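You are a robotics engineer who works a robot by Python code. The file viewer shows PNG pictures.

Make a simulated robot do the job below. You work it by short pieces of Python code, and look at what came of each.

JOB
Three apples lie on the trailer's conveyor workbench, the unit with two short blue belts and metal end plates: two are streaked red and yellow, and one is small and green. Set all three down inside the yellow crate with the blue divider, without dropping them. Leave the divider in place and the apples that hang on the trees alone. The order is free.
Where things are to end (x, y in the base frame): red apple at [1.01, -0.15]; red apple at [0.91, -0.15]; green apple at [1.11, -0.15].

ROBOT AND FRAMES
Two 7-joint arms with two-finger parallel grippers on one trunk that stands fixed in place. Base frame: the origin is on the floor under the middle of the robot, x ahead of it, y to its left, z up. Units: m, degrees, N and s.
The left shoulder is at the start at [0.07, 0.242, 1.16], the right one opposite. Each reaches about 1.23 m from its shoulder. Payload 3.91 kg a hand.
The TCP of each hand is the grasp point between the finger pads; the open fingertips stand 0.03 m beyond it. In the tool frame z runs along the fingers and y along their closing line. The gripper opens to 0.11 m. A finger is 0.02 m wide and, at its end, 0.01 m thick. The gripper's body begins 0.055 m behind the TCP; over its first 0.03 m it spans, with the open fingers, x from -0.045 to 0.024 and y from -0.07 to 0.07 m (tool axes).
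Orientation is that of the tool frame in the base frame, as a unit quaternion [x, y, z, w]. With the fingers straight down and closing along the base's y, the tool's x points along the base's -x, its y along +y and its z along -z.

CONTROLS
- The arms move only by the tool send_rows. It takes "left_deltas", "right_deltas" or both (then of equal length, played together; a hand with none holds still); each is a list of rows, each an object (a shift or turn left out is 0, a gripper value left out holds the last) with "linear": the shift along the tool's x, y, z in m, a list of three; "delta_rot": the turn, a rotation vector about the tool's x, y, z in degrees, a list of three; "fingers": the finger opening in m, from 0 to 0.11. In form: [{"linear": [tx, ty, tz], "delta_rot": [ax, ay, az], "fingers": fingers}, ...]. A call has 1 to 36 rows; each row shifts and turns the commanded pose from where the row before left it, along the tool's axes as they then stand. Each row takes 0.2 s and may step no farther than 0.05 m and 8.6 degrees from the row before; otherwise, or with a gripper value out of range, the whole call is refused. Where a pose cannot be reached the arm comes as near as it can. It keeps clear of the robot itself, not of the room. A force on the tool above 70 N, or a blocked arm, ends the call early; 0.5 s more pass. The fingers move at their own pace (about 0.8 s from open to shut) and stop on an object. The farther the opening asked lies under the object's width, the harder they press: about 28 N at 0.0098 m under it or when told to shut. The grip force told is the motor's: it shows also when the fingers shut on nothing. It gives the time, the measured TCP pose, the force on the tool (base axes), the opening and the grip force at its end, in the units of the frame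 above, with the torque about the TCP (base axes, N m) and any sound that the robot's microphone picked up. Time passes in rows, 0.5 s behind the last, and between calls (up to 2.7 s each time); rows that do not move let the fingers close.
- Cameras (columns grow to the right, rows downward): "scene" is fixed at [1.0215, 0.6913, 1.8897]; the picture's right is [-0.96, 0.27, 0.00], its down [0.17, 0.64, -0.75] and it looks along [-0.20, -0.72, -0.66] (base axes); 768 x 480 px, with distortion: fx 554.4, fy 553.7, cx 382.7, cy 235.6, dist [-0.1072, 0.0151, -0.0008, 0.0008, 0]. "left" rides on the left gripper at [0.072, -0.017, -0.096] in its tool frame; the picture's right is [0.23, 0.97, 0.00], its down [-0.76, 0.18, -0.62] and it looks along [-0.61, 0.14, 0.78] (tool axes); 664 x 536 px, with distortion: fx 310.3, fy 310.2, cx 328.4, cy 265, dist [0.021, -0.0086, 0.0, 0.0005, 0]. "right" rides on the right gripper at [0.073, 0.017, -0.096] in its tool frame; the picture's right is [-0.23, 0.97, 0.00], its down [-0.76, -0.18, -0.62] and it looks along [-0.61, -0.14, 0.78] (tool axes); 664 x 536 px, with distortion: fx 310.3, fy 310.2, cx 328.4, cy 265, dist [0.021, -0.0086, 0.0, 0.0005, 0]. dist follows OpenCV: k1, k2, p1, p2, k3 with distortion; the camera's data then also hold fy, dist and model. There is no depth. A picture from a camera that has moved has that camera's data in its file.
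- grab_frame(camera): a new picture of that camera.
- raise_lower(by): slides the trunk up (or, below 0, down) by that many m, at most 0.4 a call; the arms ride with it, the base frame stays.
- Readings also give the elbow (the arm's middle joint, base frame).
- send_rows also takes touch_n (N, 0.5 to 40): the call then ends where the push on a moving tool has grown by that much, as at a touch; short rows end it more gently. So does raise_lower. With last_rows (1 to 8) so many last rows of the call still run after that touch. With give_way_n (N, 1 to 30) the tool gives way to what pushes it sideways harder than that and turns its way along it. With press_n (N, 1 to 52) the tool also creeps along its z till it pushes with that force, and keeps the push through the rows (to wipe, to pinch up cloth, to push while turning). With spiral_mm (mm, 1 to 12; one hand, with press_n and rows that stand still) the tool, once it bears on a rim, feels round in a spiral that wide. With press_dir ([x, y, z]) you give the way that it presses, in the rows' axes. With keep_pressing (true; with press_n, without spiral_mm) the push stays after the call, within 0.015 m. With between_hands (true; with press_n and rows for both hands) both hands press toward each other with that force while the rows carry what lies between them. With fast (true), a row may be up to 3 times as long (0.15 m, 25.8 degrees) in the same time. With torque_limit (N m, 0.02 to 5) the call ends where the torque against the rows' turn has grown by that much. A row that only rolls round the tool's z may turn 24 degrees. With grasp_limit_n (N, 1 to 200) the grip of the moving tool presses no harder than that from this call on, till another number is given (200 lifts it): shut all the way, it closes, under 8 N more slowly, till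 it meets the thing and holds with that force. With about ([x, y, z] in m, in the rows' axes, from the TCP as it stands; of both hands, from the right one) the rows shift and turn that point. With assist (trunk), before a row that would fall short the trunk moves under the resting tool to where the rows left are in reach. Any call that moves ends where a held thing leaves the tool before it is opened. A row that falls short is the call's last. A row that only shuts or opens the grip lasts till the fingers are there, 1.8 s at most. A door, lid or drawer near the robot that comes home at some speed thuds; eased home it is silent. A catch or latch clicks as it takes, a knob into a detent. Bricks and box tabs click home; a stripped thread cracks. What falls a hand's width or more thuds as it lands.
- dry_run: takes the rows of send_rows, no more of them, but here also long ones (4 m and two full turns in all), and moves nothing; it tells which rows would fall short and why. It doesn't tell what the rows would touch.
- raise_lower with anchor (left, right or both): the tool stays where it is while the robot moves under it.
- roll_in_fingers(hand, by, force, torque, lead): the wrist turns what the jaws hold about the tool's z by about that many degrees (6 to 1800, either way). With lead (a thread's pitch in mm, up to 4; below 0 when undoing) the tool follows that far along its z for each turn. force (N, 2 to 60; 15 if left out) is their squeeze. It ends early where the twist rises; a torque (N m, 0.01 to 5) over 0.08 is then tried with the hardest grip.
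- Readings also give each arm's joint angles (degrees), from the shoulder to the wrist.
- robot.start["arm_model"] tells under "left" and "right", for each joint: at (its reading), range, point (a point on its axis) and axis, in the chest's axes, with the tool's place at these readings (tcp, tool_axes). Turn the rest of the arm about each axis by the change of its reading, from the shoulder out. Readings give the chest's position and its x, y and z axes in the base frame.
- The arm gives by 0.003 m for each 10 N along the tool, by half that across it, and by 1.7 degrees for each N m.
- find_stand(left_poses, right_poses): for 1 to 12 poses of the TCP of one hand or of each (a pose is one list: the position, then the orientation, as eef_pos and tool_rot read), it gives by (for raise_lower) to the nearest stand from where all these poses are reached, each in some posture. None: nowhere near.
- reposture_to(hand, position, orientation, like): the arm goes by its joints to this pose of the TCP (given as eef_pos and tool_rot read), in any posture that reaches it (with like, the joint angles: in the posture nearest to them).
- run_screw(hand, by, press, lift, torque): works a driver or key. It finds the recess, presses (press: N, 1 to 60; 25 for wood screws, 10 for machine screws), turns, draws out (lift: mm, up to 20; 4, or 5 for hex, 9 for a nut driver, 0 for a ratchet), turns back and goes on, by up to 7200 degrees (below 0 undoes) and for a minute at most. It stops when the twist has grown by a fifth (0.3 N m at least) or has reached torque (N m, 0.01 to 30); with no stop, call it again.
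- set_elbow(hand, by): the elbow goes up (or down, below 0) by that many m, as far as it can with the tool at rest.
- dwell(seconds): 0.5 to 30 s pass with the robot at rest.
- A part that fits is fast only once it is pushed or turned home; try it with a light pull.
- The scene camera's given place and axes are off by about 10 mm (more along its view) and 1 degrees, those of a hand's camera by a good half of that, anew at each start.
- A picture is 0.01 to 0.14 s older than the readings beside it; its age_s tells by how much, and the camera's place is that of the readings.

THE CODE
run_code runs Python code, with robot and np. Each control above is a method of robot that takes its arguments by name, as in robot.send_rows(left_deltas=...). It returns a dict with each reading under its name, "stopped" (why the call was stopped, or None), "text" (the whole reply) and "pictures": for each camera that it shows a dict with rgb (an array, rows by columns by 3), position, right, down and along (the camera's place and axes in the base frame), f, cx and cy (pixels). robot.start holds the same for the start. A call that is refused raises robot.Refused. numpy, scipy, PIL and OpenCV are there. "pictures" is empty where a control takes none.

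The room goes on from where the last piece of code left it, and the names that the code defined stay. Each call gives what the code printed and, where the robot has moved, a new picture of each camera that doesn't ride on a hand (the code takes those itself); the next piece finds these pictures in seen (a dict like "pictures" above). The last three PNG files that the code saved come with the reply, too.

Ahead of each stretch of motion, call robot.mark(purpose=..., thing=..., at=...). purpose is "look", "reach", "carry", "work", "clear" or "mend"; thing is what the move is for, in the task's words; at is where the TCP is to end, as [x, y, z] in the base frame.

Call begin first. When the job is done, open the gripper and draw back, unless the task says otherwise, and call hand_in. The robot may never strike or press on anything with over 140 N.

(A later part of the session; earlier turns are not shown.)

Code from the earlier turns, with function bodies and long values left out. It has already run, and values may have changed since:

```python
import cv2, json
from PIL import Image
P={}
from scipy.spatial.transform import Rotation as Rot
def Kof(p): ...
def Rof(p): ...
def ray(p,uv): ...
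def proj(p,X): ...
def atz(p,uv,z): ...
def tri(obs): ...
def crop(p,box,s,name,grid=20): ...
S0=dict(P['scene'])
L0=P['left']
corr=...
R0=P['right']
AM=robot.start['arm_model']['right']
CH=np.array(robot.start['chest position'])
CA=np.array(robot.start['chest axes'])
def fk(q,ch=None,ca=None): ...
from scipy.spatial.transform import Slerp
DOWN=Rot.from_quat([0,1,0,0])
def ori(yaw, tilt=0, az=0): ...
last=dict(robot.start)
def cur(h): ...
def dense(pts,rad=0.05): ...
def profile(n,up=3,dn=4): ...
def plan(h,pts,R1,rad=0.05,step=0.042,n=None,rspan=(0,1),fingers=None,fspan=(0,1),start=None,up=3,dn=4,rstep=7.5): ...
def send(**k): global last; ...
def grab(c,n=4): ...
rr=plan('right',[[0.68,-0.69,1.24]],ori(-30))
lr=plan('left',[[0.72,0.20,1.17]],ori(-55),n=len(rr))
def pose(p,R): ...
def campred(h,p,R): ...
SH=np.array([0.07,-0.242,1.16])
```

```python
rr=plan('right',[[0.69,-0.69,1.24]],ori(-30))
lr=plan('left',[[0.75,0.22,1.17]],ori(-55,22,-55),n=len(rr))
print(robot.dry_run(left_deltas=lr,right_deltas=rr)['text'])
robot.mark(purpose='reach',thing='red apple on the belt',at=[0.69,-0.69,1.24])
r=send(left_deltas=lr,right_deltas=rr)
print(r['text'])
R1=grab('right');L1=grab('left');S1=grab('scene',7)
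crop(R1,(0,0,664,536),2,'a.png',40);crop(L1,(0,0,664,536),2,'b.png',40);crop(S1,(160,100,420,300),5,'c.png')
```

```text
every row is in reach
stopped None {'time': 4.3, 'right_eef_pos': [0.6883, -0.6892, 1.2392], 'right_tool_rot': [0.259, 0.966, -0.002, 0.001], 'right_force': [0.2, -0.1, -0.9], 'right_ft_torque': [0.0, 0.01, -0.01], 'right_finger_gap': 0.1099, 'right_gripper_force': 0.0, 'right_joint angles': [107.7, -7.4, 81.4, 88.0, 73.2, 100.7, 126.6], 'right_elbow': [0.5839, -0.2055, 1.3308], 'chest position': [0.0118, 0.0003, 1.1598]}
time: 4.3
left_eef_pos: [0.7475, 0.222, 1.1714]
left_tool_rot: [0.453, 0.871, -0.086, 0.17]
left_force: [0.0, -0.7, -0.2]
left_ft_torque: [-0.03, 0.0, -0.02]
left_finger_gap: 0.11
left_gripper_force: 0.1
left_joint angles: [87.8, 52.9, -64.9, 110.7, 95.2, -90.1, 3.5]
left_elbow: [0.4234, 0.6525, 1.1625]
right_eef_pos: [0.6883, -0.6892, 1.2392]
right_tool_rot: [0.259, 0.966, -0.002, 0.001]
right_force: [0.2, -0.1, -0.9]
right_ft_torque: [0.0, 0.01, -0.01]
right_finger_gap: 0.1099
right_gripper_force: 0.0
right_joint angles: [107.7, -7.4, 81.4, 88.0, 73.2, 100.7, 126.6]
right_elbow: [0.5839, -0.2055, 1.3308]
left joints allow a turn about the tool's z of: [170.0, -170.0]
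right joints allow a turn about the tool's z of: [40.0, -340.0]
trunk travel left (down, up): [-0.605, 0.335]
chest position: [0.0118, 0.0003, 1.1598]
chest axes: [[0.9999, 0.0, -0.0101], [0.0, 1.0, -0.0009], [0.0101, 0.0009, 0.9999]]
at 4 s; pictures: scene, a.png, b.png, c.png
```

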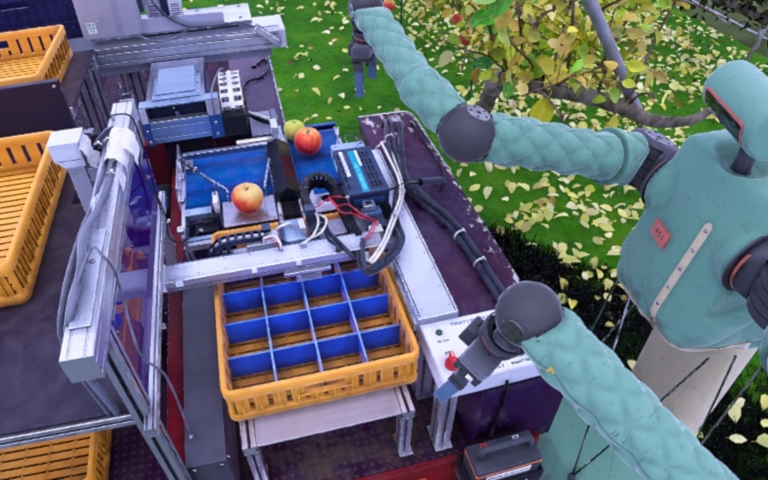

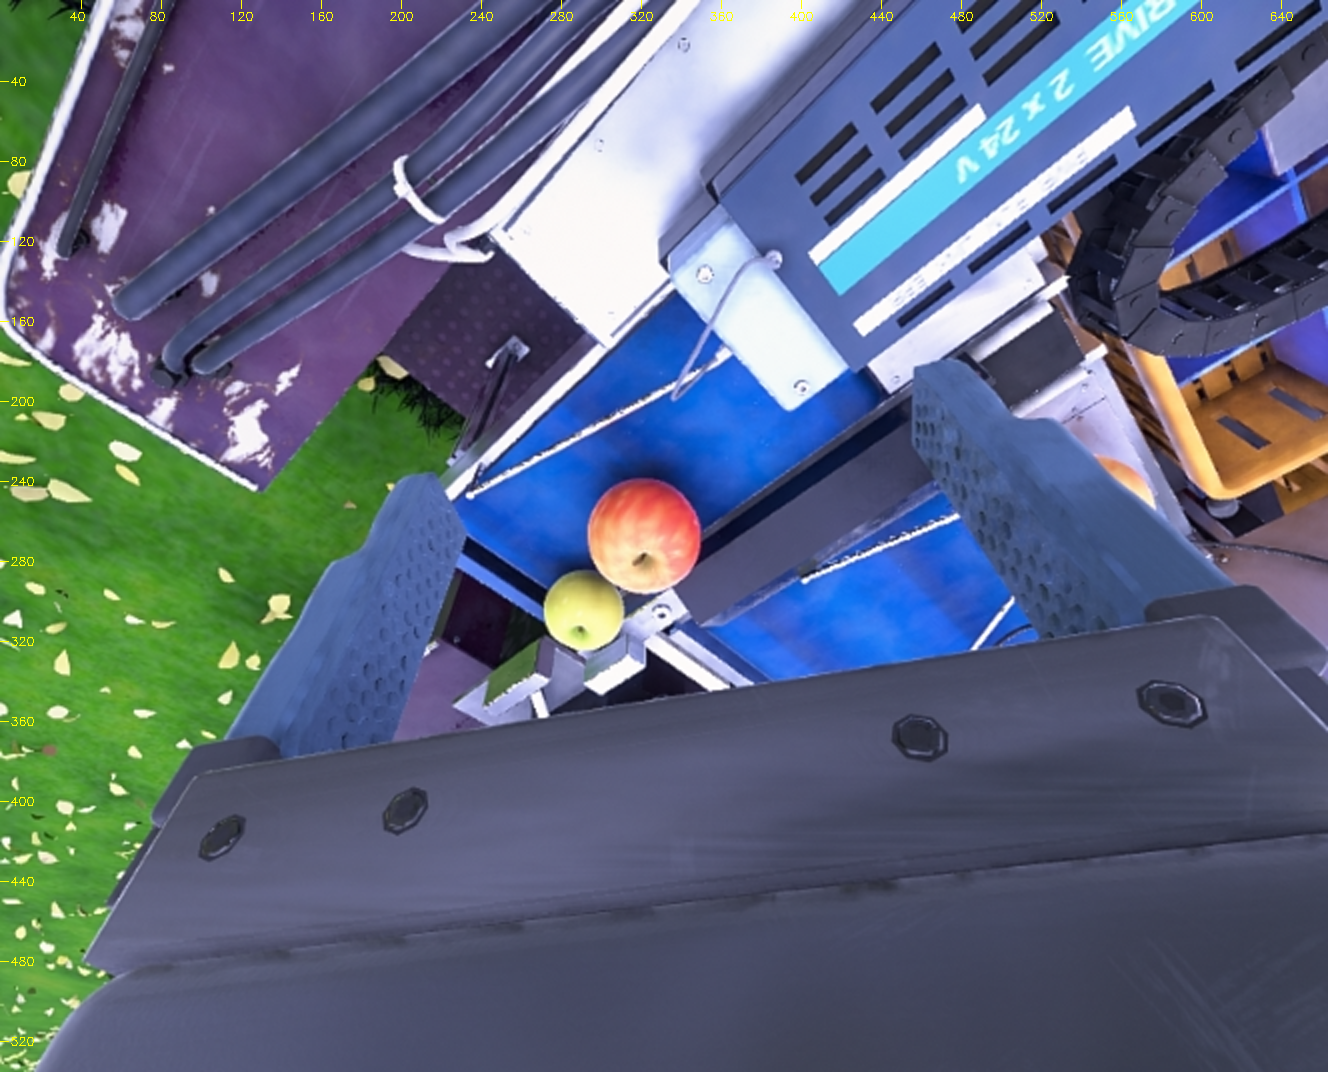

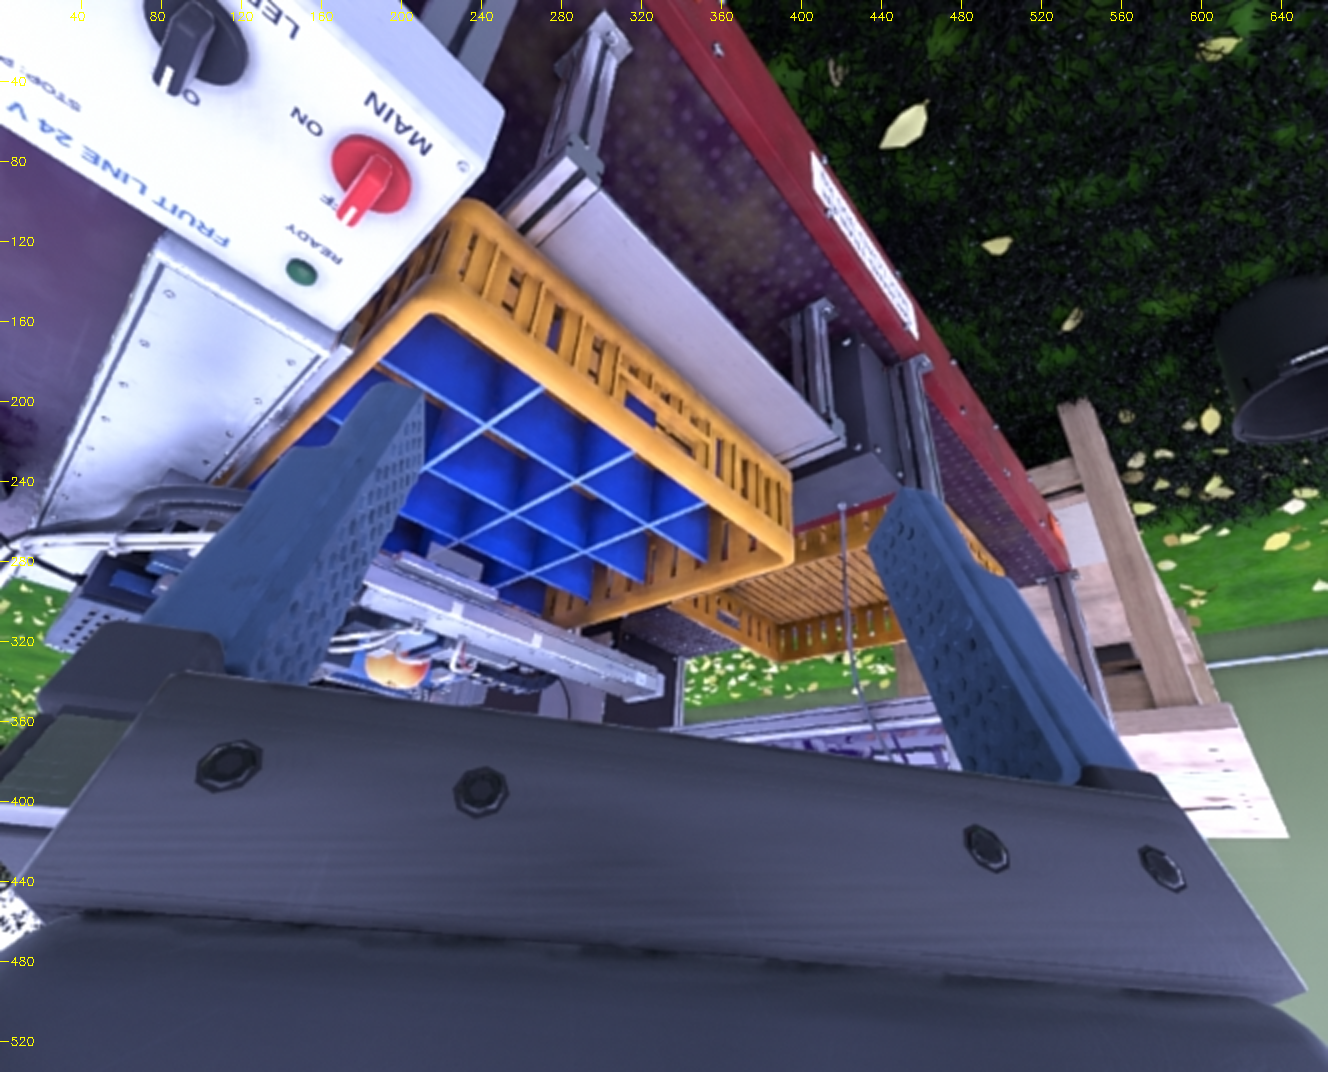

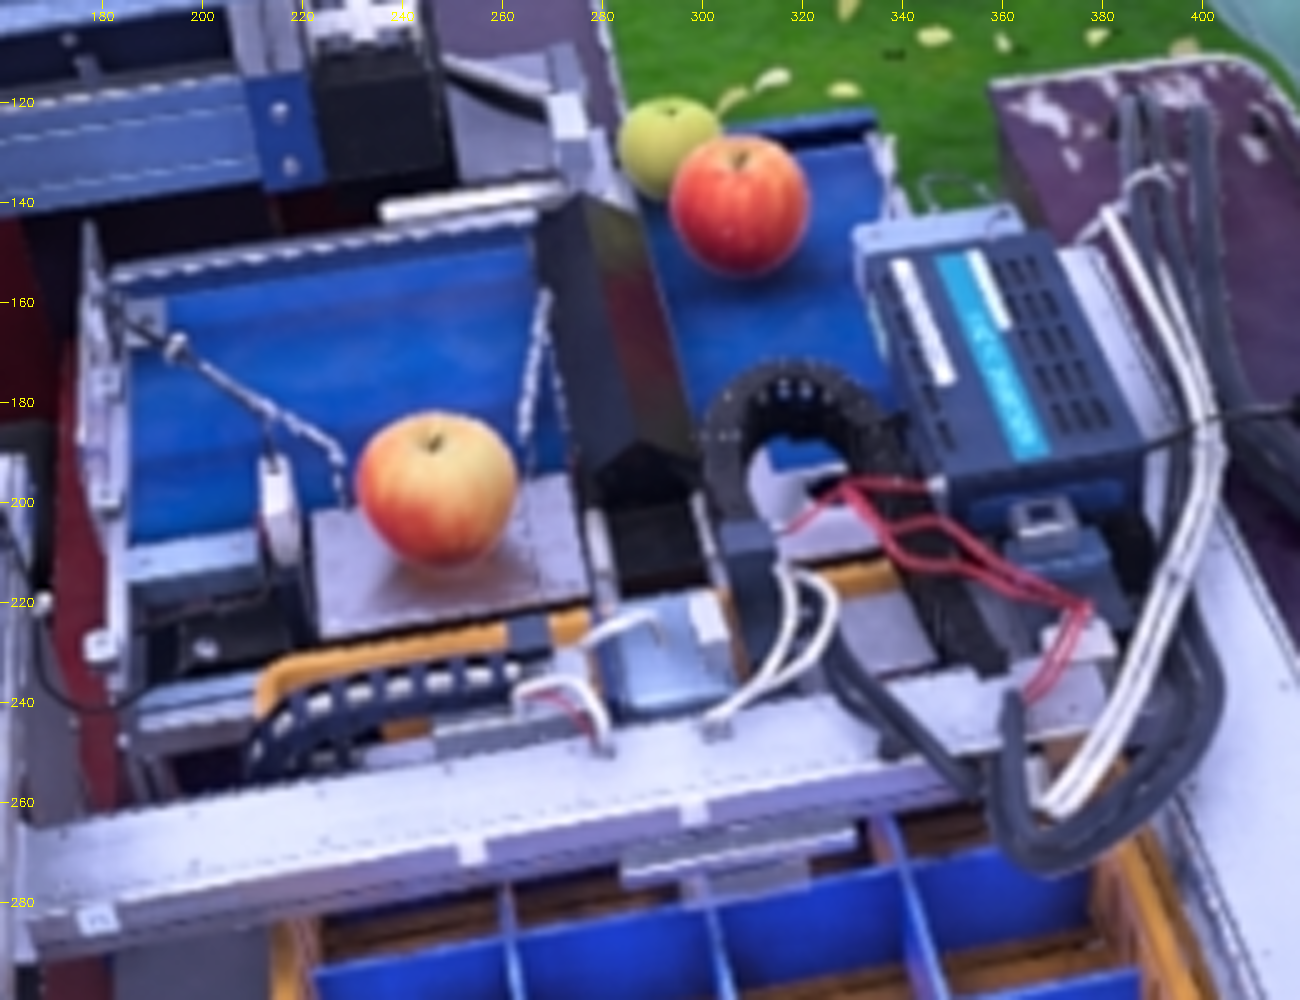

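```python
crop(R1,(210,170,460,370),6,'a.png');crop(L1,(150,150,410,360),6,'b.png');crop(S1,(335,0,400,110),8,'c.png',10)
for k,(a,b) in {'R2':((307.3,140.3),(321.5,267.5)),'G':((293.3,129),(291.5,305)),'Gstem':((293.8,121.7),(289.5,315)),'R2stem':((307.3,131.8),(320,280)),
 'fender corner':((357.5,116),(130,244.5)),'cyan end':((350,150.5),(414,139)),'white1 end':((340,151.7),(429,163.5)),'white1 end2':((348.7,175.5),(565.5,56.5)),'white2 end2':((360.5,164.5),(489.5,55)),
 'roof far':((276,138.5),(350,312)),'endbar':((334,121.5),(226,279)),'chain top':((318,175),(585,112)),'tie':((389,134),(205,92)),'sensor':((273,122.5),(306,335))}.items():
    print(k,*tri([(S1,a),(R1,b)]))
print('R1',tri([(S1,(246.8,197.3)),(L1,(198,338))]))
```

```text
R2 [ 0.8499 -0.8579  0.9515] [0.0032974031276422067, 0.0032974031276422127]
G [ 0.8816 -0.9635  0.9404] [0.004405759832436969, 0.004405759832436758]
Gstem [ 0.8773 -0.9596  0.9699] [0.004264779106224621, 0.004264779106224443]
R2stem [ 0.8473 -0.8576  0.9832] [0.00362727647774157, 0.0036272764777417485]
fender corner [ 0.6207 -1.1383  0.8549] [0.003613338224767716, 0.003613338224767801]
cyan end [ 0.754  -0.6414  1.0271] [0.0015837652760045532, 0.0015837652760044498]
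white1 end [ 0.7835 -0.6433  1.0274] [0.0022633959294916205, 0.002263395929491844]
white1 end2 [ 0.7841 -0.5168  1.0286] [9.003732803106098e-05, 9.003732803120987e-05]
white2 end2 [ 0.741  -0.5609  1.0279] [0.00011413887772110692, 0.00011413887772115124]
roof far [ 0.9476 -0.8826  0.9625] [0.00520416309828054, 0.005204163098280435]
endbar [ 0.7489 -0.9723  0.9535] [0.01720552786537885, 0.017205527865378843]
chain top [ 0.8534 -0.5227  1.0319] [0.014439031292160993, 0.014439031292161278]
tie [ 0.595  -0.7722  0.9806] [0.0032965042980188796, 0.003296504298018688]
sensor [ 0.9435 -0.9874  0.9609] [0.0027564215093136, 0.0027564215093136566]
R1 (array([ 1.0501, -0.5542,  0.9984]), [0.015798345848975527, 0.015798345848975364])
at 4 s; pictures: a.png, b.png, c.png
```

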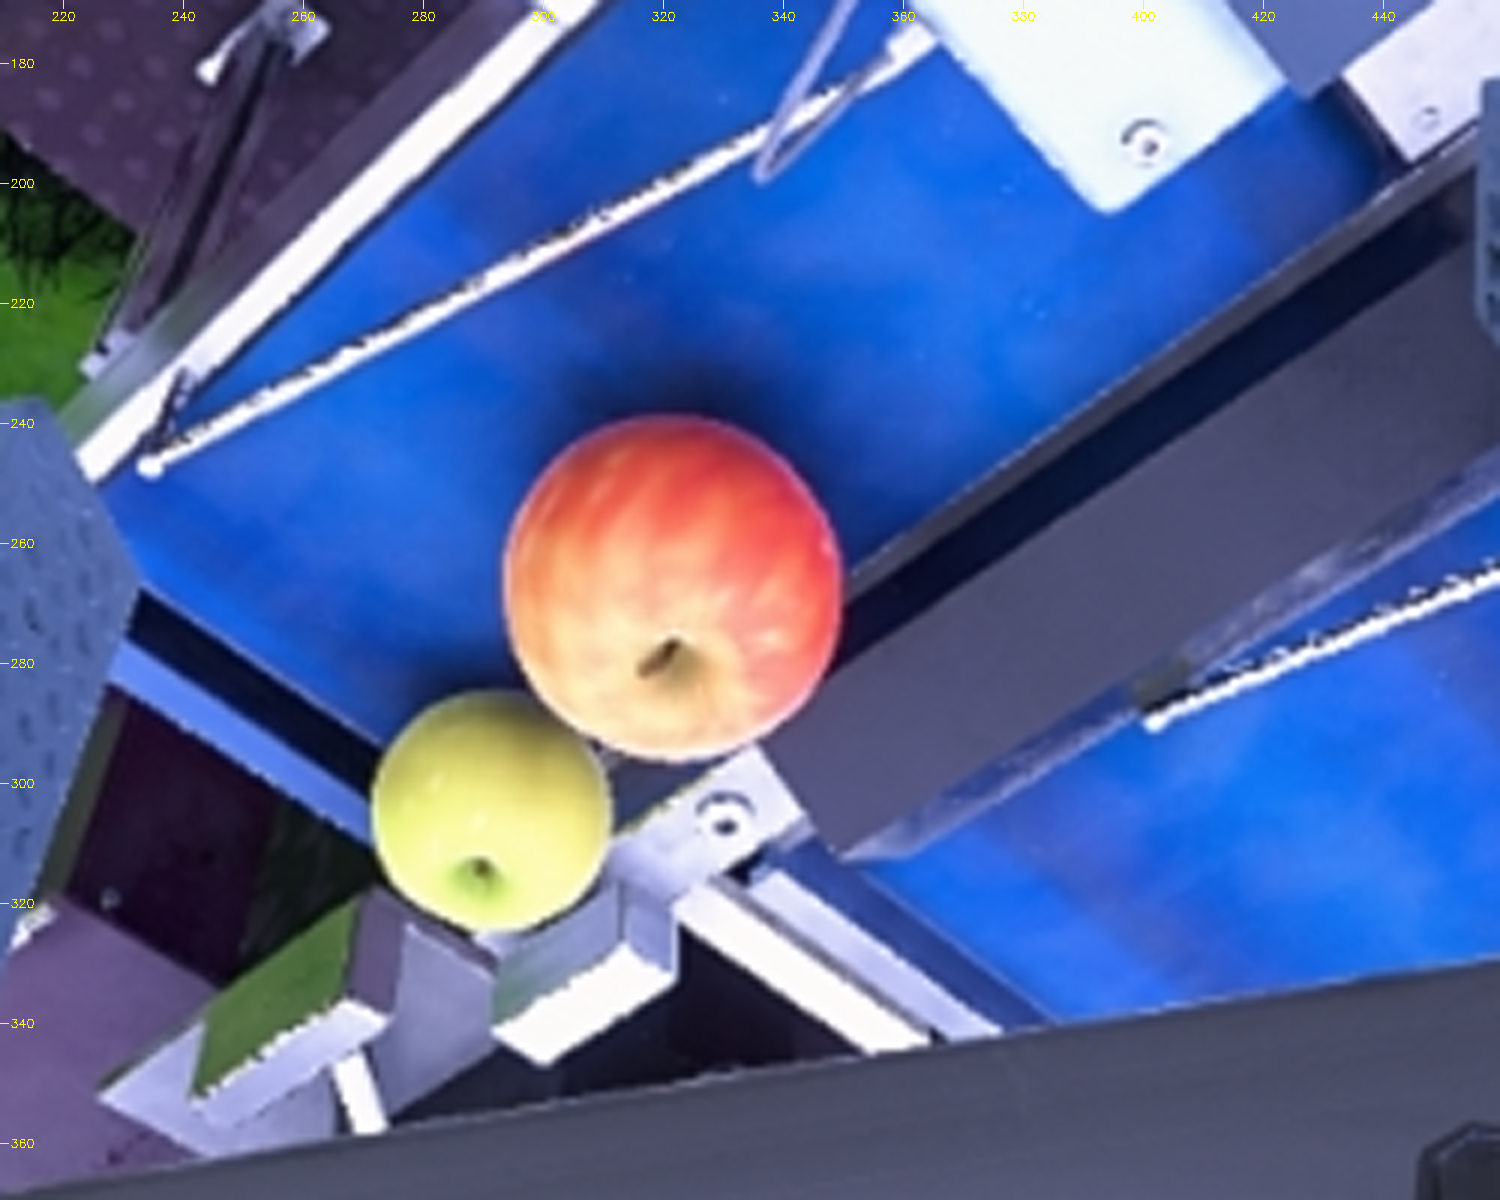

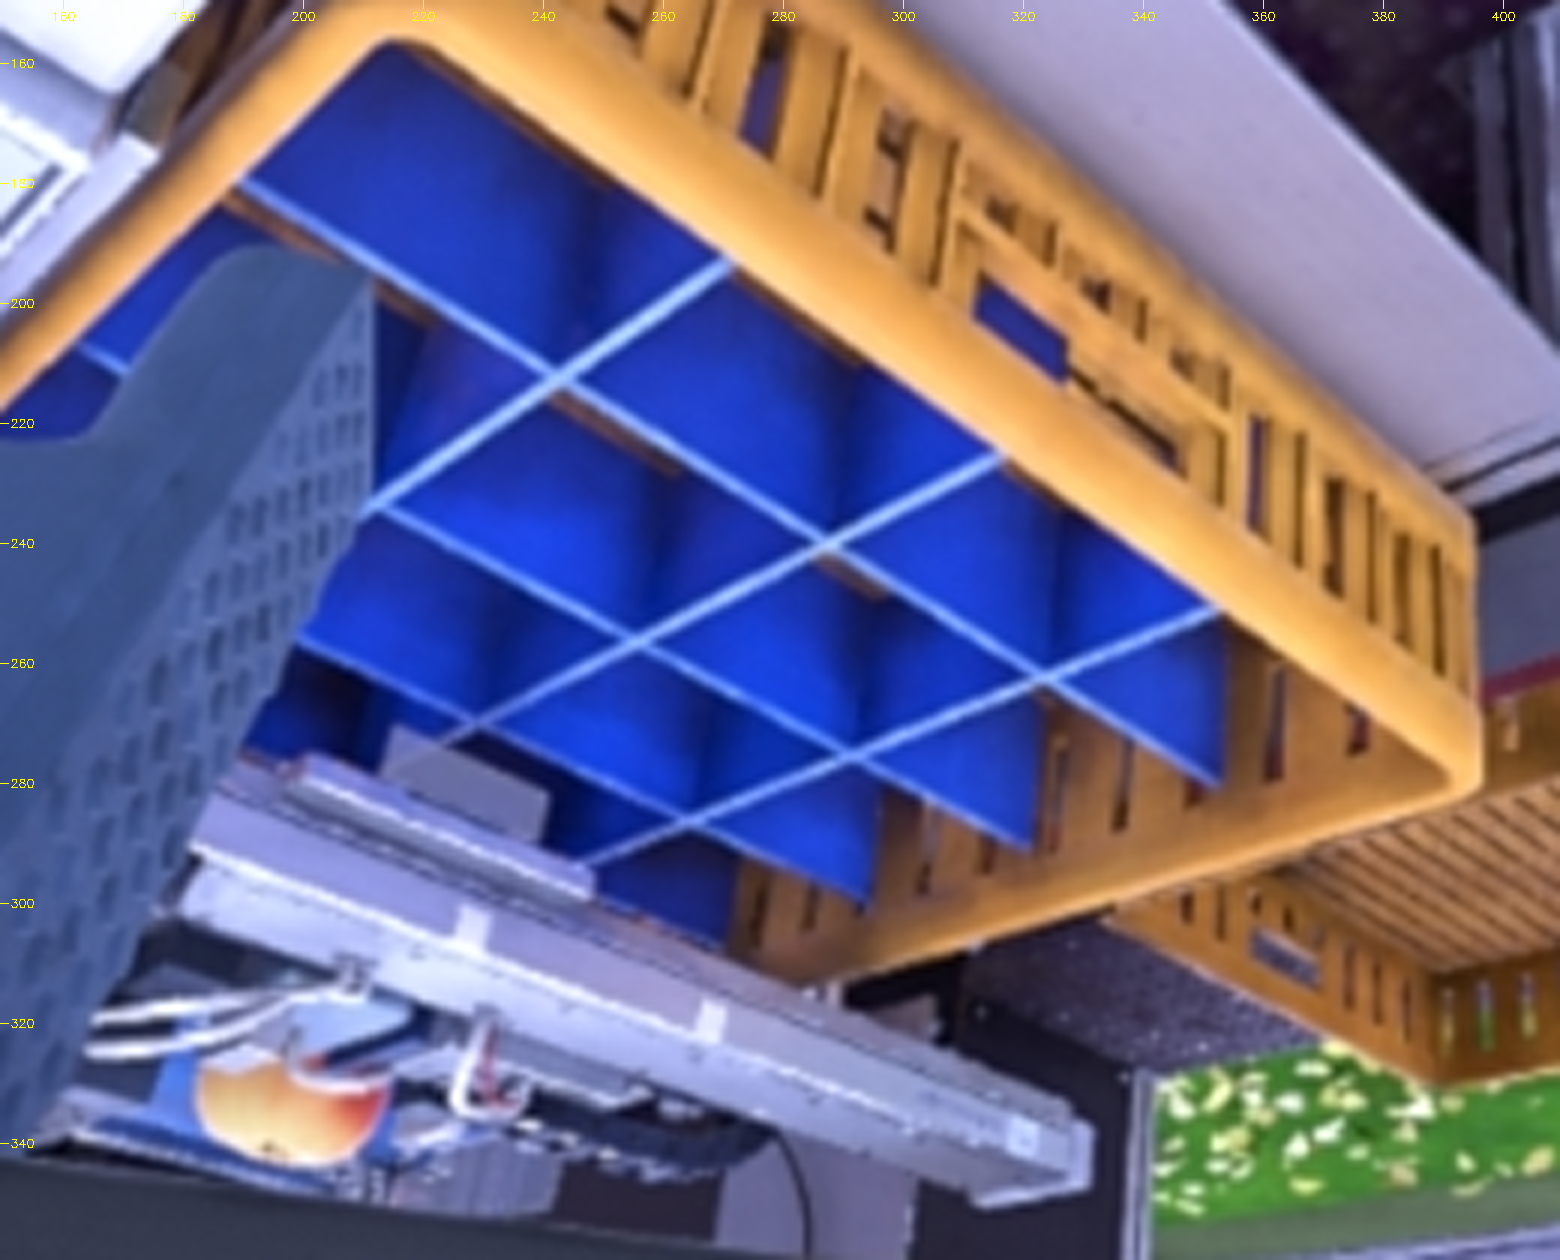

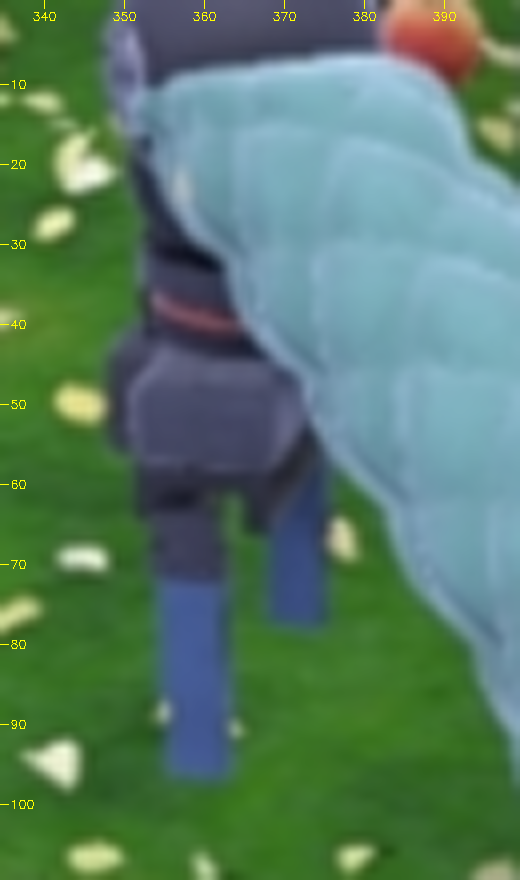

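```python
ST0=dict(robot.start);ST1=dict(last)
def multi(items,name):
    ims=[]
    for p,box,s in items:
        crop(p,box,s,'/tmp/t.png',10); ims.append(np.array(Image.open('/tmp/t.png')))
    h=max(i.shape[0] for i in ims)
    Image.fromarray(np.hstack([np.pad(i,((0,h-i.shape[0]),(0,0),(0,0))) for i in ims])).save(name)
multi([(R1,(160,220,250,310),8),(R1,(440,165,530,255),8)],'a.png')
multi([(L0,(140,175,230,265),8),(L0,(420,225,510,315),8)],'b.png')
crop(S1,(420,300,540,420),8,'c.png',10)
for h,p,st in [('left',L0,ST0),('right',R1,ST1)]:
    R=Rot.from_quat(st[h+'_tool_rot']);t=np.array(st[h+'_eef_pos'])
    print(h,proj(p,t+R.apply([[.01,-.055,.03],[-.01,-.055,.03],[.01,.055,.03],[-.01,.055,.03]])))
    print(R.inv().apply(p['position']-t),R.inv().apply(Rof(p)))
```

```text
left [[207.6717 177.9805]
 [208.2743 218.4953]
 [448.213  228.3122]
 [430.0915 261.0033]]
[ 0.0733 -0.0173 -0.0953] [[ 0.2246  0.9745  0.0012]
 [-0.7612  0.1762 -0.6242]
 [-0.6084  0.1393  0.7813]]
right [[211.9528 228.4681]
 [229.7532 260.9733]
 [451.7144 178.1169]
 [450.9671 218.51  ]]
[ 0.0738  0.0164 -0.0958] [[-0.2261  0.9741  0.0004]
 [-0.7612 -0.1764 -0.6241]
 [-0.6079 -0.1414  0.7814]]
at 4 s; pictures: t.png, b.png, c.png
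```

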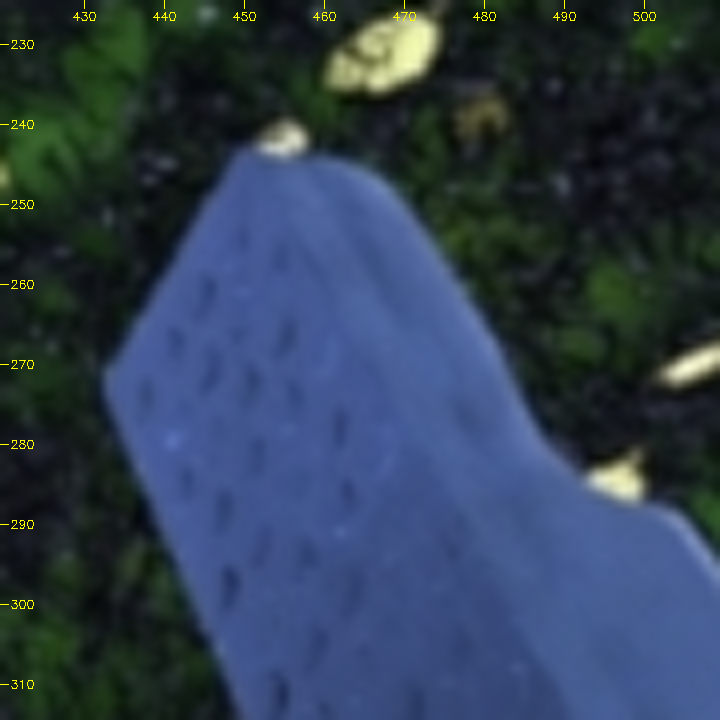

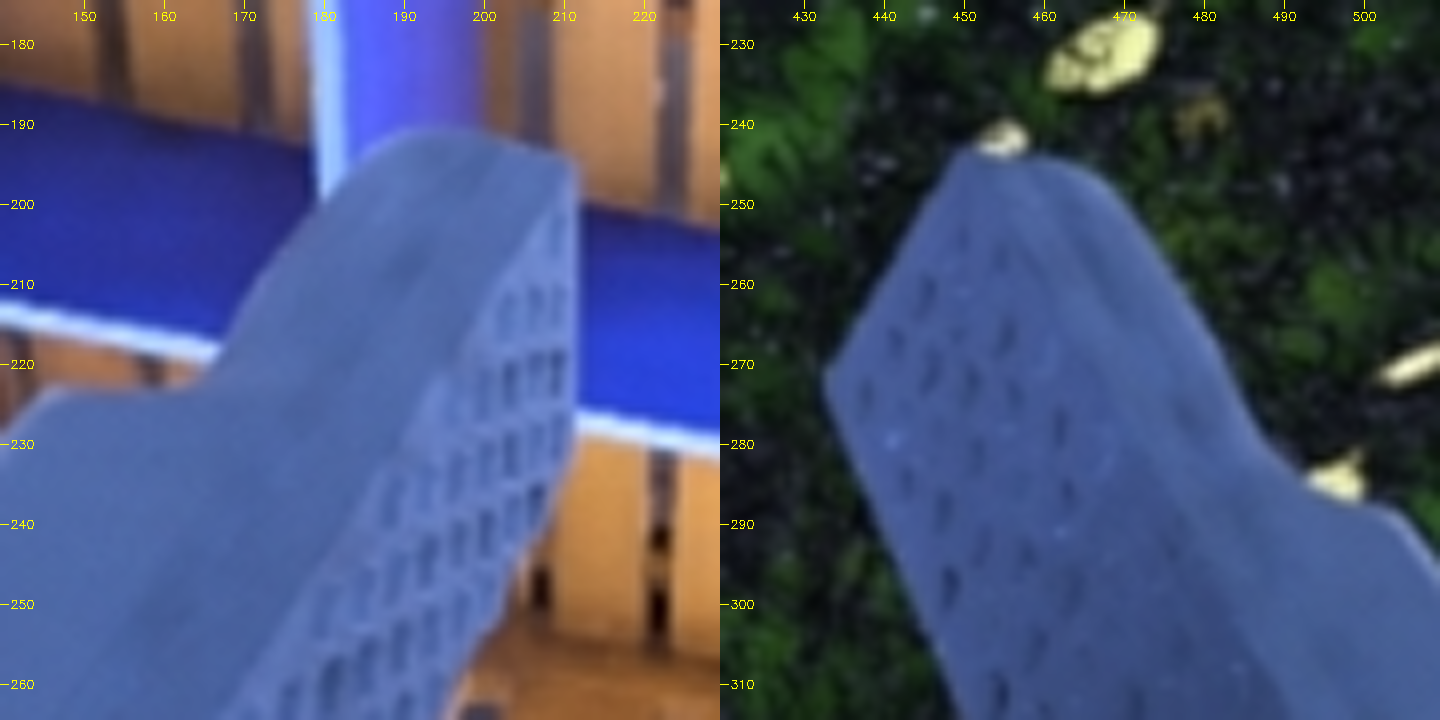

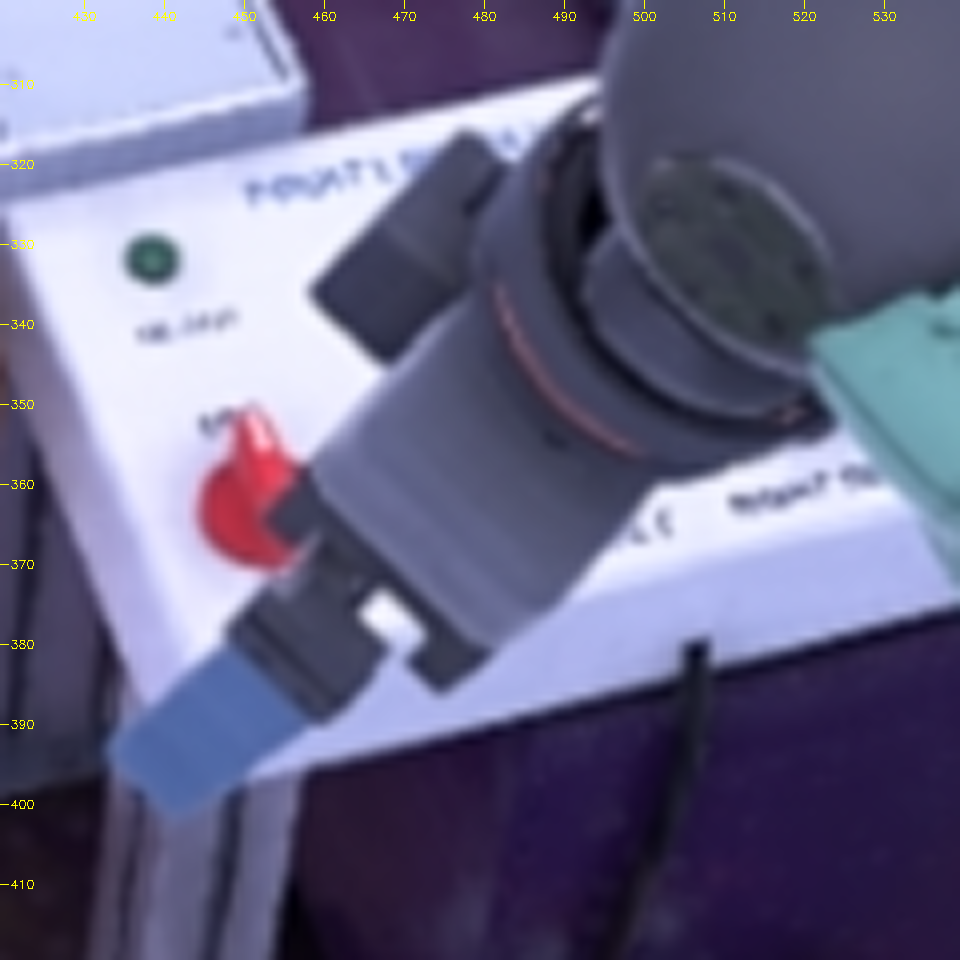

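View /workdir/runs/start0/a.png

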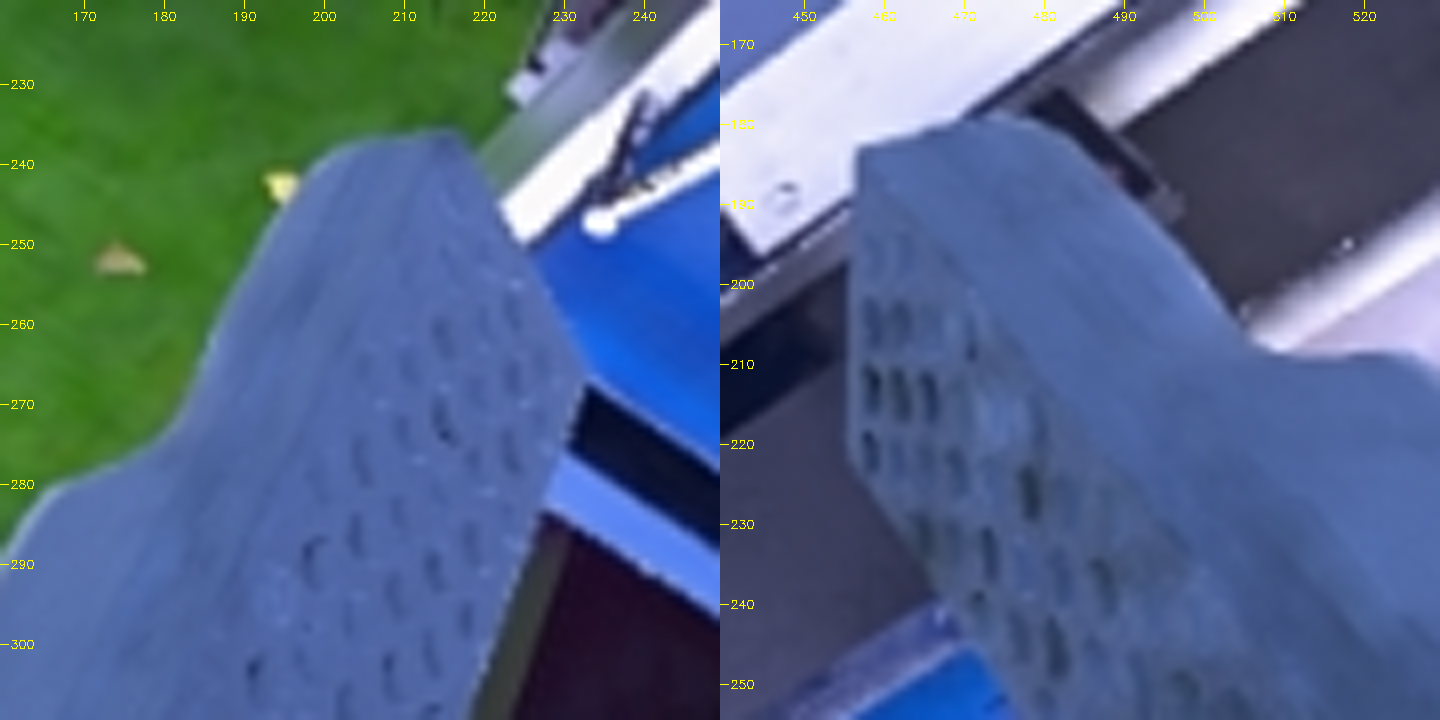

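```python
from scipy.optimize import least_squares
def crop_img(p,box,s,grid=10):
    x0,y0,x1,y1=box
    im=cv2.resize(p['rgb'][y0:y1,x0:x1],None,fx=s,fy=s,interpolation=cv2.INTER_CUBIC).copy()
    for x in range((x0//grid+1)*grid,x1,grid):
        X=int((x-x0+.5)*s); cv2.line(im,(X,0),(X,8),(255,255,0),1); cv2.putText(im,str(x),(X-12,20),0,.4,(255,255,0),1)
    for y in range((y0//grid+1)*grid,y1,grid):
        Y=int((y-y0+.5)*s); cv2.line(im,(0,Y),(8,Y),(255,255,0),1); cv2.putText(im,str(y),(10,Y+4),0,.4,(255,255,0),1)
    return im
def multi(items,name):
    ims=[crop_img(*i) for i in items]; h=max(i.shape[0] for i in ims)
    Image.fromarray(np.hstack([np.pad(i,((0,h-i.shape[0]),(0,0),(0,0))) for i in ims])).save(name)
V={'S':('scene',S1),'L0':('left',L0),'L1':('left',L1),'R0':('right',R0),'R1':('right',R1)}
def fix(p,e):
    q=dict(p);M=Rof(p);U,_,Vt=np.linalg.svd(M);M=U@Vt
    q['position']=np.array(p['position'])+M.T@e[:3];M2=Rot.from_rotvec(e[3:]).as_matrix()@M
    q['right'],q['down'],q['along']=M2;return q
def toolpt(st,h,v): return np.array(st[h+'_eef_pos'])+Rot.from_quat(st[h+'_tool_rot']).apply(v)
c6=lambda x,y,x0,y0,s=6:(x/s+x0-.5,y/s+y0-.5)
OBS={k:{'S':a,'L0':b} for k,(a,b) in corr.items() if k not in('plate_near',)}
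for k,xy in {'A1':(560,376),'B1':(825,543),'C1':(1044,678),'A2':(378,503),'B2':(637,642),'C3':(690,821),'end1':(1222,783),'clip1':(472,928),'clip2':(711,1019)}.items(): OBS[k]['L1']=c6(*xy,150,150)
OBS['C2']={'S':(265.7,316.8),'L1':c6(852,755,150,150)};OBS['B3']={'S':(301.2,279.7),'L1':c6(479,725,150,150)}
OBS['end2']={'S':c6(214,511,190,240),'L1':c6(1033,848,150,150)};OBS['end3']={'S':c6(197,328,190,240),'L1':c6(866,902,150,150)}
OBS['ready']={'S':(438.5,331.8),'L1':(150.5,135.5)};OBS['tag']={'S':(179,283.2),'L1':c6(1022,1133,150,150)}
OBS['Astem']={'S':(246.3,188.3),'L1':c6(272,1147,150,150)}
for k,(a,b) in {'R2':((307.3,140.3),(321.7,267.5)),'G':((293.3,129),(291.3,304.7)),'Gstem':((293.8,121.7),(289.8,314.3)),
 'fender corner':((357.5,116),(130,244.5)),'cyan end':((350,150.5),(414,139)),'white1 end':((340,151.7),(429,163.5)),'white1 end2':((348.7,175.5),(565.5,56.5)),'white2 end2':((360.5,164.5),(489.5,55)),
 'white2 end':((354.5,149.7),(405.8,129.5)),'sensor':((273,122.5),(307,336.5))}.items(): OBS[k]={'S':a,'R1':b}
KN=[('S',ST0,'left',(0,.063,.029),(353.2,304.0),1),('S',ST0,'right',(0,.063,.029),(541.5,86.1),1),('S',ST0,'right',(0,-.055,.03),(522.5,68.5),1),
('S',ST1,'right',(0,.063,.029),(359.3,96.8),.7),('S',ST1,'right',(0,-.055,.03),(371.8,77.8),.7),('S',ST1,'left',(0,.063,.029),(436.8,398),1)]
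FT=[('L0',ST0,'left',[(211.5,194.5),(211.7,231.5),(449.3,242.5),(432.2,272.3)]),('R1',ST1,'right',[(216.2,235.3),(233,266),(456.4,183),(455.2,221.5)])]
CI={'scene':0,'left':1,'right':2}
def ba(verbose=True):
    global E,PTS
    names=list(OBS);X0=[tri([(V[v][1],uv) for v,uv in OBS[k].items()])[0] for k in names]
    hv=[v for v in V if v!='S']
    def res(x):
        E=x[:18].reshape(3,6);w,dz=x[18:20];J=x[20:20+6*len(hv)].reshape(-1,6);X=x[20+6*len(hv):].reshape(-1,3)
        C={v:fix(p,E[CI[c]]+(J[hv.index(v)] if v!='S' else 0)) for v,(c,p) in V.items()};r=[]
        for v in V:
            idx=[i for i,k in enumerate(names) if v in OBS[k]]
            if idx: r+=list(((proj(C[v],X[idx])-np.array([OBS[names[i]][v] for i in idx]))/(0.5 if v=='S' else 0.7)).ravel())
        for v,st,h,tp,uv,sg in KN: r+=list((proj(C[v],toolpt(st,h,np.array(tp)+[0,0,dz]))[0]-uv)/sg)
        for v,st,h,uvs in FT: r+=list(((proj(fix(V[v][1],E[CI[h]]),toolpt(st,h,[[w,-.055,.03+dz],[-w,-.055,.03+dz],[w,.055,.03+dz],[-w,.055,.03+dz]]))-np.array(uvs))/1.5).ravel())
        r+=list(E[0]/np.array([.007,.007,.015,.012,.012,.012]));r+=list((E[1:]/np.array([.004,.004,.006,.007,.007,.007])).ravel())
        r+=list((J/np.array([.0005]*3+[.0015]*3)).ravel())
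        r+=[(w-.01)/.001,dz/.001];return np.array(r)
    s=least_squares(res,np.r_[np.zeros(18),.01,0,np.zeros(6*len(hv)),np.ravel(X0)],loss='soft_l1',f_scale=1.5,x_scale=.01)
    E=s.x[:18].reshape(3,6);PTS=dict(zip(names,s.x[20+6*len(hv):].reshape(-1,3)))
    if verbose:
        print(E,s.x[18:20],'rms',np.sqrt(np.mean(s.fun**2)),np.abs(s.fun).max())
        for k in names: print(k,PTS[k],{v:np.round(proj(F(v),PTS[k])[0]-uv,1).tolist() for v,uv in OBS[k].items()})
def F(v): return fix(V[v][1],E[CI[V[v][0]]])
ba()
```

```text
[[ 0.0022 -0.0114 -0.0049 -0.0005 -0.0021  0.0077]
 [-0.003  -0.0057 -0.001  -0.0034 -0.011  -0.0015]
 [-0.0015 -0.0027  0.0003  0.0026  0.003  -0.006 ]] [ 0.0096 -0.    ] rms 0.3463612981400678 1.631188868267872
A1 [ 0.8557 -0.0986  0.9055] {'S': [-0.1, 0.2], 'L0': [-0.0, -0.7], 'L1': [0.4, 0.6]}
B1 [ 0.9551 -0.1005  0.9035] {'S': [0.5, 0.0], 'L0': [-0.4, -0.0], 'L1': [0.5, 0.0]}
C1 [ 1.0552 -0.1006  0.9032] {'S': [0.1, -0.1], 'L0': [-0.1, -0.1], 'L1': [0.3, -0.1]}
A2 [ 0.8565 -0.1994  0.9038] {'S': [-0.3, -0.2], 'L0': [0.1, -0.6], 'L1': [0.2, 0.1]}
B2 [ 0.9558 -0.2002  0.9033] {'S': [0.1, -0.1], 'L0': [-0.1, -0.2], 'L1': [0.3, -0.0]}
A3 [ 0.8566 -0.2943  0.9094] {'S': [0.1, 0.1], 'L0': [-0.2, -0.4]}
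C3 [ 1.054  -0.2992  0.9041] {'S': [-0.1, -0.1], 'L0': [0.1, -0.3], 'L1': [-0.1, 0.1]}
end1 [ 1.1518 -0.1     0.9031] {'S': [-0.2, -0.1], 'L0': [0.3, -0.5], 'L1': [-0.1, 0.3]}
clip1 [ 0.9582 -0.2702  0.9936] {'S': [-0.0, 0.3], 'L0': [-0.2, -0.4], 'L1': [0.0, 0.4]}
clip2 [ 1.0629 -0.2711  0.9926] {'S': [-0.1, 0.0], 'L0': [0.0, -0.5], 'L1': [0.2, 0.4]}
plate_far [ 0.9965 -0.2633  0.9672] {'S': [0.0, 0.0], 'L0': [-0.1, -0.3]}
C2 [ 1.0553 -0.2     0.9031] {'S': [0.0, -0.1], 'L1': [0.3, 0.1]}
B3 [ 0.955  -0.2975  0.9056] {'S': [0.0, -0.1], 'L1': [0.3, 0.1]}
end2 [ 1.1501 -0.1964  0.9055] {'S': [-0.0, 0.2], 'L1': [-0.1, 0.4]}
end3 [ 1.1513 -0.2982  0.9038] {'S': [-0.0, 0.0], 'L1': [0.2, 0.2]}
ready [ 0.6908 -0.0249  0.9419] {'S': [-0.1, 0.2], 'L1': [0.1, 0.4]}
tag [ 1.2366 -0.2746  0.9879] {'S': [-0.0, 0.1], 'L1': [-0.0, 0.3]}
Astem [ 1.0537 -0.5955  0.996 ] {'S': [0.1, -0.1], 'L1': [0.4, 0.0]}
R2 [ 0.8438 -0.8551  0.9624] {'S': [0.0, 0.0], 'R1': [-0.0, 0.1]}
G [ 0.8756 -0.9616  0.9491] {'S': [-0.0, -0.0], 'R1': [-0.0, 0.0]}
Gstem [ 0.8713 -0.9566  0.9783] {'S': [0.2, 0.2], 'R1': [-0.0, 0.3]}
fender corner [ 0.6199 -1.1128  0.8808] {'S': [-0.0, -0.0], 'R1': [-0.1, 0.1]}
cyan end [ 0.7485 -0.6427  1.0391] {'S': [-0.1, -0.0], 'R1': [-0.1, 0.1]}
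white1 end [ 0.7777 -0.645   1.0386] {'S': [-0.2, -0.1], 'R1': [-0.1, -0.0]}
white1 end2 [ 0.7779 -0.5222  1.0381] {'S': [0.3, 0.1], 'R1': [-0.0, 0.3]}
white2 end2 [ 0.7356 -0.5649  1.039 ] {'S': [0.1, 0.0], 'R1': [-0.0, 0.2]}
white2 end [ 0.7361 -0.6434  1.0397] {'S': [-0.4, -0.1], 'R1': [-0.1, -0.1]}
sensor [ 0.9387 -0.9852  0.9704] {'S': [0.0, 0.0], 'R1': [-0.0, 0.1]}
at 4 s; pictures: none, as the robot has not moved
```

```python
def size(v,X,w): c=F(v); return w/c['f']*((X-c['position'])@c['along'])
print('R2',size('R1',PTS['R2'],56.5),size('R1',PTS['R2'],57.8),size('S',PTS['R2'],27.7),'G',size('R1',PTS['G'],39.8),size('R1',PTS['G'],40.5))
for z in [0.955,0.965,0.975]:
    X=atz(F('S'),(246.8,197.3),z);print('A',X,size('S',X,32),size('S',X,31))
for nm,uv in [('B2',(199,128.5)),('C3',(127,183)),('A2',(196,34)),('B3',(113.5,108))]:
    for z in [0.86,0.85,0.845,0.84,0.83]:
        print(nm,z,proj(F('L0'),[PTS[nm][0]-0.002,{'2':-.2,'3':-.3}[nm[1]]+0.002,z]),uv)
# divider thickness
print('thick',size('L0',PTS['A1'],5.3))
# finger profile in tool frame on plane x=+0.01
c=F('R1');Rt=Rot.from_quat(ST1['right_tool_rot']);t=np.array(ST1['right_eef_pos'])
for uv in [(456.4,183),(474,178.5),(483,182),(497,195),(507,208),(526,208.5),(617,293)]:
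    o,d=ray(c,uv);o=Rt.inv().apply(o-t);d=Rt.inv().apply(d);print(uv,o+d*(0.0105-o[0])/d[0])
for nm,uv,z in [('belt +x edge',(400,235),.92),('belt +x edge',(352,264),.92),('belt end',(233,266),.92),('belt end',(272,294),.92),('guide',(234,247),.95),('guide',(360,177),.95),('roof',(349,312),.97),('roof',(400,287),.97),('roofl',(352,280),.94),('sens',(312,327),.97),('sens',(291,340),.97),('sens2',(267,336),.97),('sens2',(241,352),.97),('plate',(394,205),1.0),('wire',(336,199),1.02)]:
    print(nm,atz(F('R1'),uv,z))
print('roof',tri([(F('S'),(276,138.5)),(F('R1'),(349,312))]),'plate',tri([(F('S'),(331,145)),(F('R1'),(394,205))]),'wire',tri([(F('S'),(344.5,135)),(F('R1'),(336,199))]),'s2',tri([(F('S'),(274,108.5)),(F('R1'),(241,352))]))
print('rim',tri([(F('S'),c6(228,905,190,240)),(F('L1'),c6(1455,778,150,150))]))
```

```text
R2 0.08733262830946417 0.08934205161569962 0.08855530873853287 G 0.07063325126460894 0.07187554462855936
A [ 1.0577 -0.6092  0.955 ] 0.08981322538456862 0.08700656209130087
A [ 1.0573 -0.5955  0.965 ] 0.08886434231287997 0.08608733161560247
A [ 1.0568 -0.5818  0.975 ] 0.08791545924119132 0.0851681011399041
B2 0.86 [[192.6305 132.7116]] (199, 128.5)
B2 0.85 [[195.2885 130.3977]] (199, 128.5)
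B2 0.845 [[196.5775 129.2753]] (199, 128.5)
B2 0.84 [[197.8409 128.175 ]] (199, 128.5)
B2 0.83 [[200.2937 126.0382]] (199, 128.5)
C3 0.86 [[117.9803 188.5876]] (127, 183)
C3 0.85 [[121.7469 185.4958]] (127, 183)
C3 0.845 [[123.5788 183.9917]] (127, 183)
C3 0.84 [[125.3777 182.5146]] (127, 183)
C3 0.83 [[128.8798 179.6382]] (127, 183)
A2 0.86 [[189.2375  33.1224]] (196, 34)
A2 0.85 [[192.466   32.7509]] (196, 34)
A2 0.845 [[194.0229  32.5716]] (196, 34)
A2 0.84 [[195.5435  32.3965]] (196, 34)
A2 0.83 [[198.4804  32.0581]] (196, 34)
B3 0.86 [[102.8012 110.8237]] (113.5, 108)
B3 0.85 [[107.4838 108.8672]] (113.5, 108)
B3 0.845 [[109.7515 107.9196]] (113.5, 108)
B3 0.84 [[111.9722 106.9917]] (113.5, 108)
B3 0.83 [[116.2784 105.1922]] (113.5, 108)
thick 0.005138510738020481
(456.4, 183) [0.0105 0.0546 0.0286]
(474, 178.5) [0.0105 0.0618 0.0292]
(483, 182) [0.0105 0.0637 0.0247]
(497, 195) [0.0105 0.0643 0.0129]
(507, 208) [0.0105 0.0636 0.0031]
(526, 208.5) [0.0105 0.0686 0.0006]
(617, 293) [ 0.0105  0.0693 -0.0406]
belt +x edge [ 0.9055 -0.7431  0.92  ]
belt +x edge [ 0.8981 -0.8368  0.92  ]
belt end [ 0.7613 -0.9879  0.92  ]
belt end [ 0.8504 -0.9909  0.92  ]
guide [ 0.7308 -0.9306  0.95  ]
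guide [ 0.7765 -0.7209  0.95  ]
roof [ 0.9421 -0.8853  0.97  ]
roof [ 0.9537 -0.7878  0.97  ]
roofl [ 0.9115 -0.8498  0.94  ]
sens [ 0.9263 -0.9594  0.97  ]
sens [ 0.9255 -1.0143  0.97  ]
sens2 [ 0.8872 -1.0377  0.97  ]
sens2 [ 0.8838 -1.1122  0.97  ]
plate [ 0.8121 -0.703   1.    ]
wire [ 0.7511 -0.7411  1.02  ]
roof (array([ 0.9415, -0.8847,  0.9688]), [0.0014396778759361336, 0.0014396778759362373]) plate (array([ 0.7939, -0.6964,  1.0326]), [0.00030571775835600603, 0.0003057177583561916]) wire (array([ 0.7447, -0.7357,  1.0361]), [0.00013845892827388253, 0.00013845892827347403]) s2 (array([ 0.9192, -1.1784,  0.9198]), [0.0002740682912204008, 0.00027406829122042183])
rim (array([1.1533, 0.0005, 0.9287]), [0.0006384153900075878, 0.0006384153900075856])
at 4 s; pictures: none, as the robot has not moved
```

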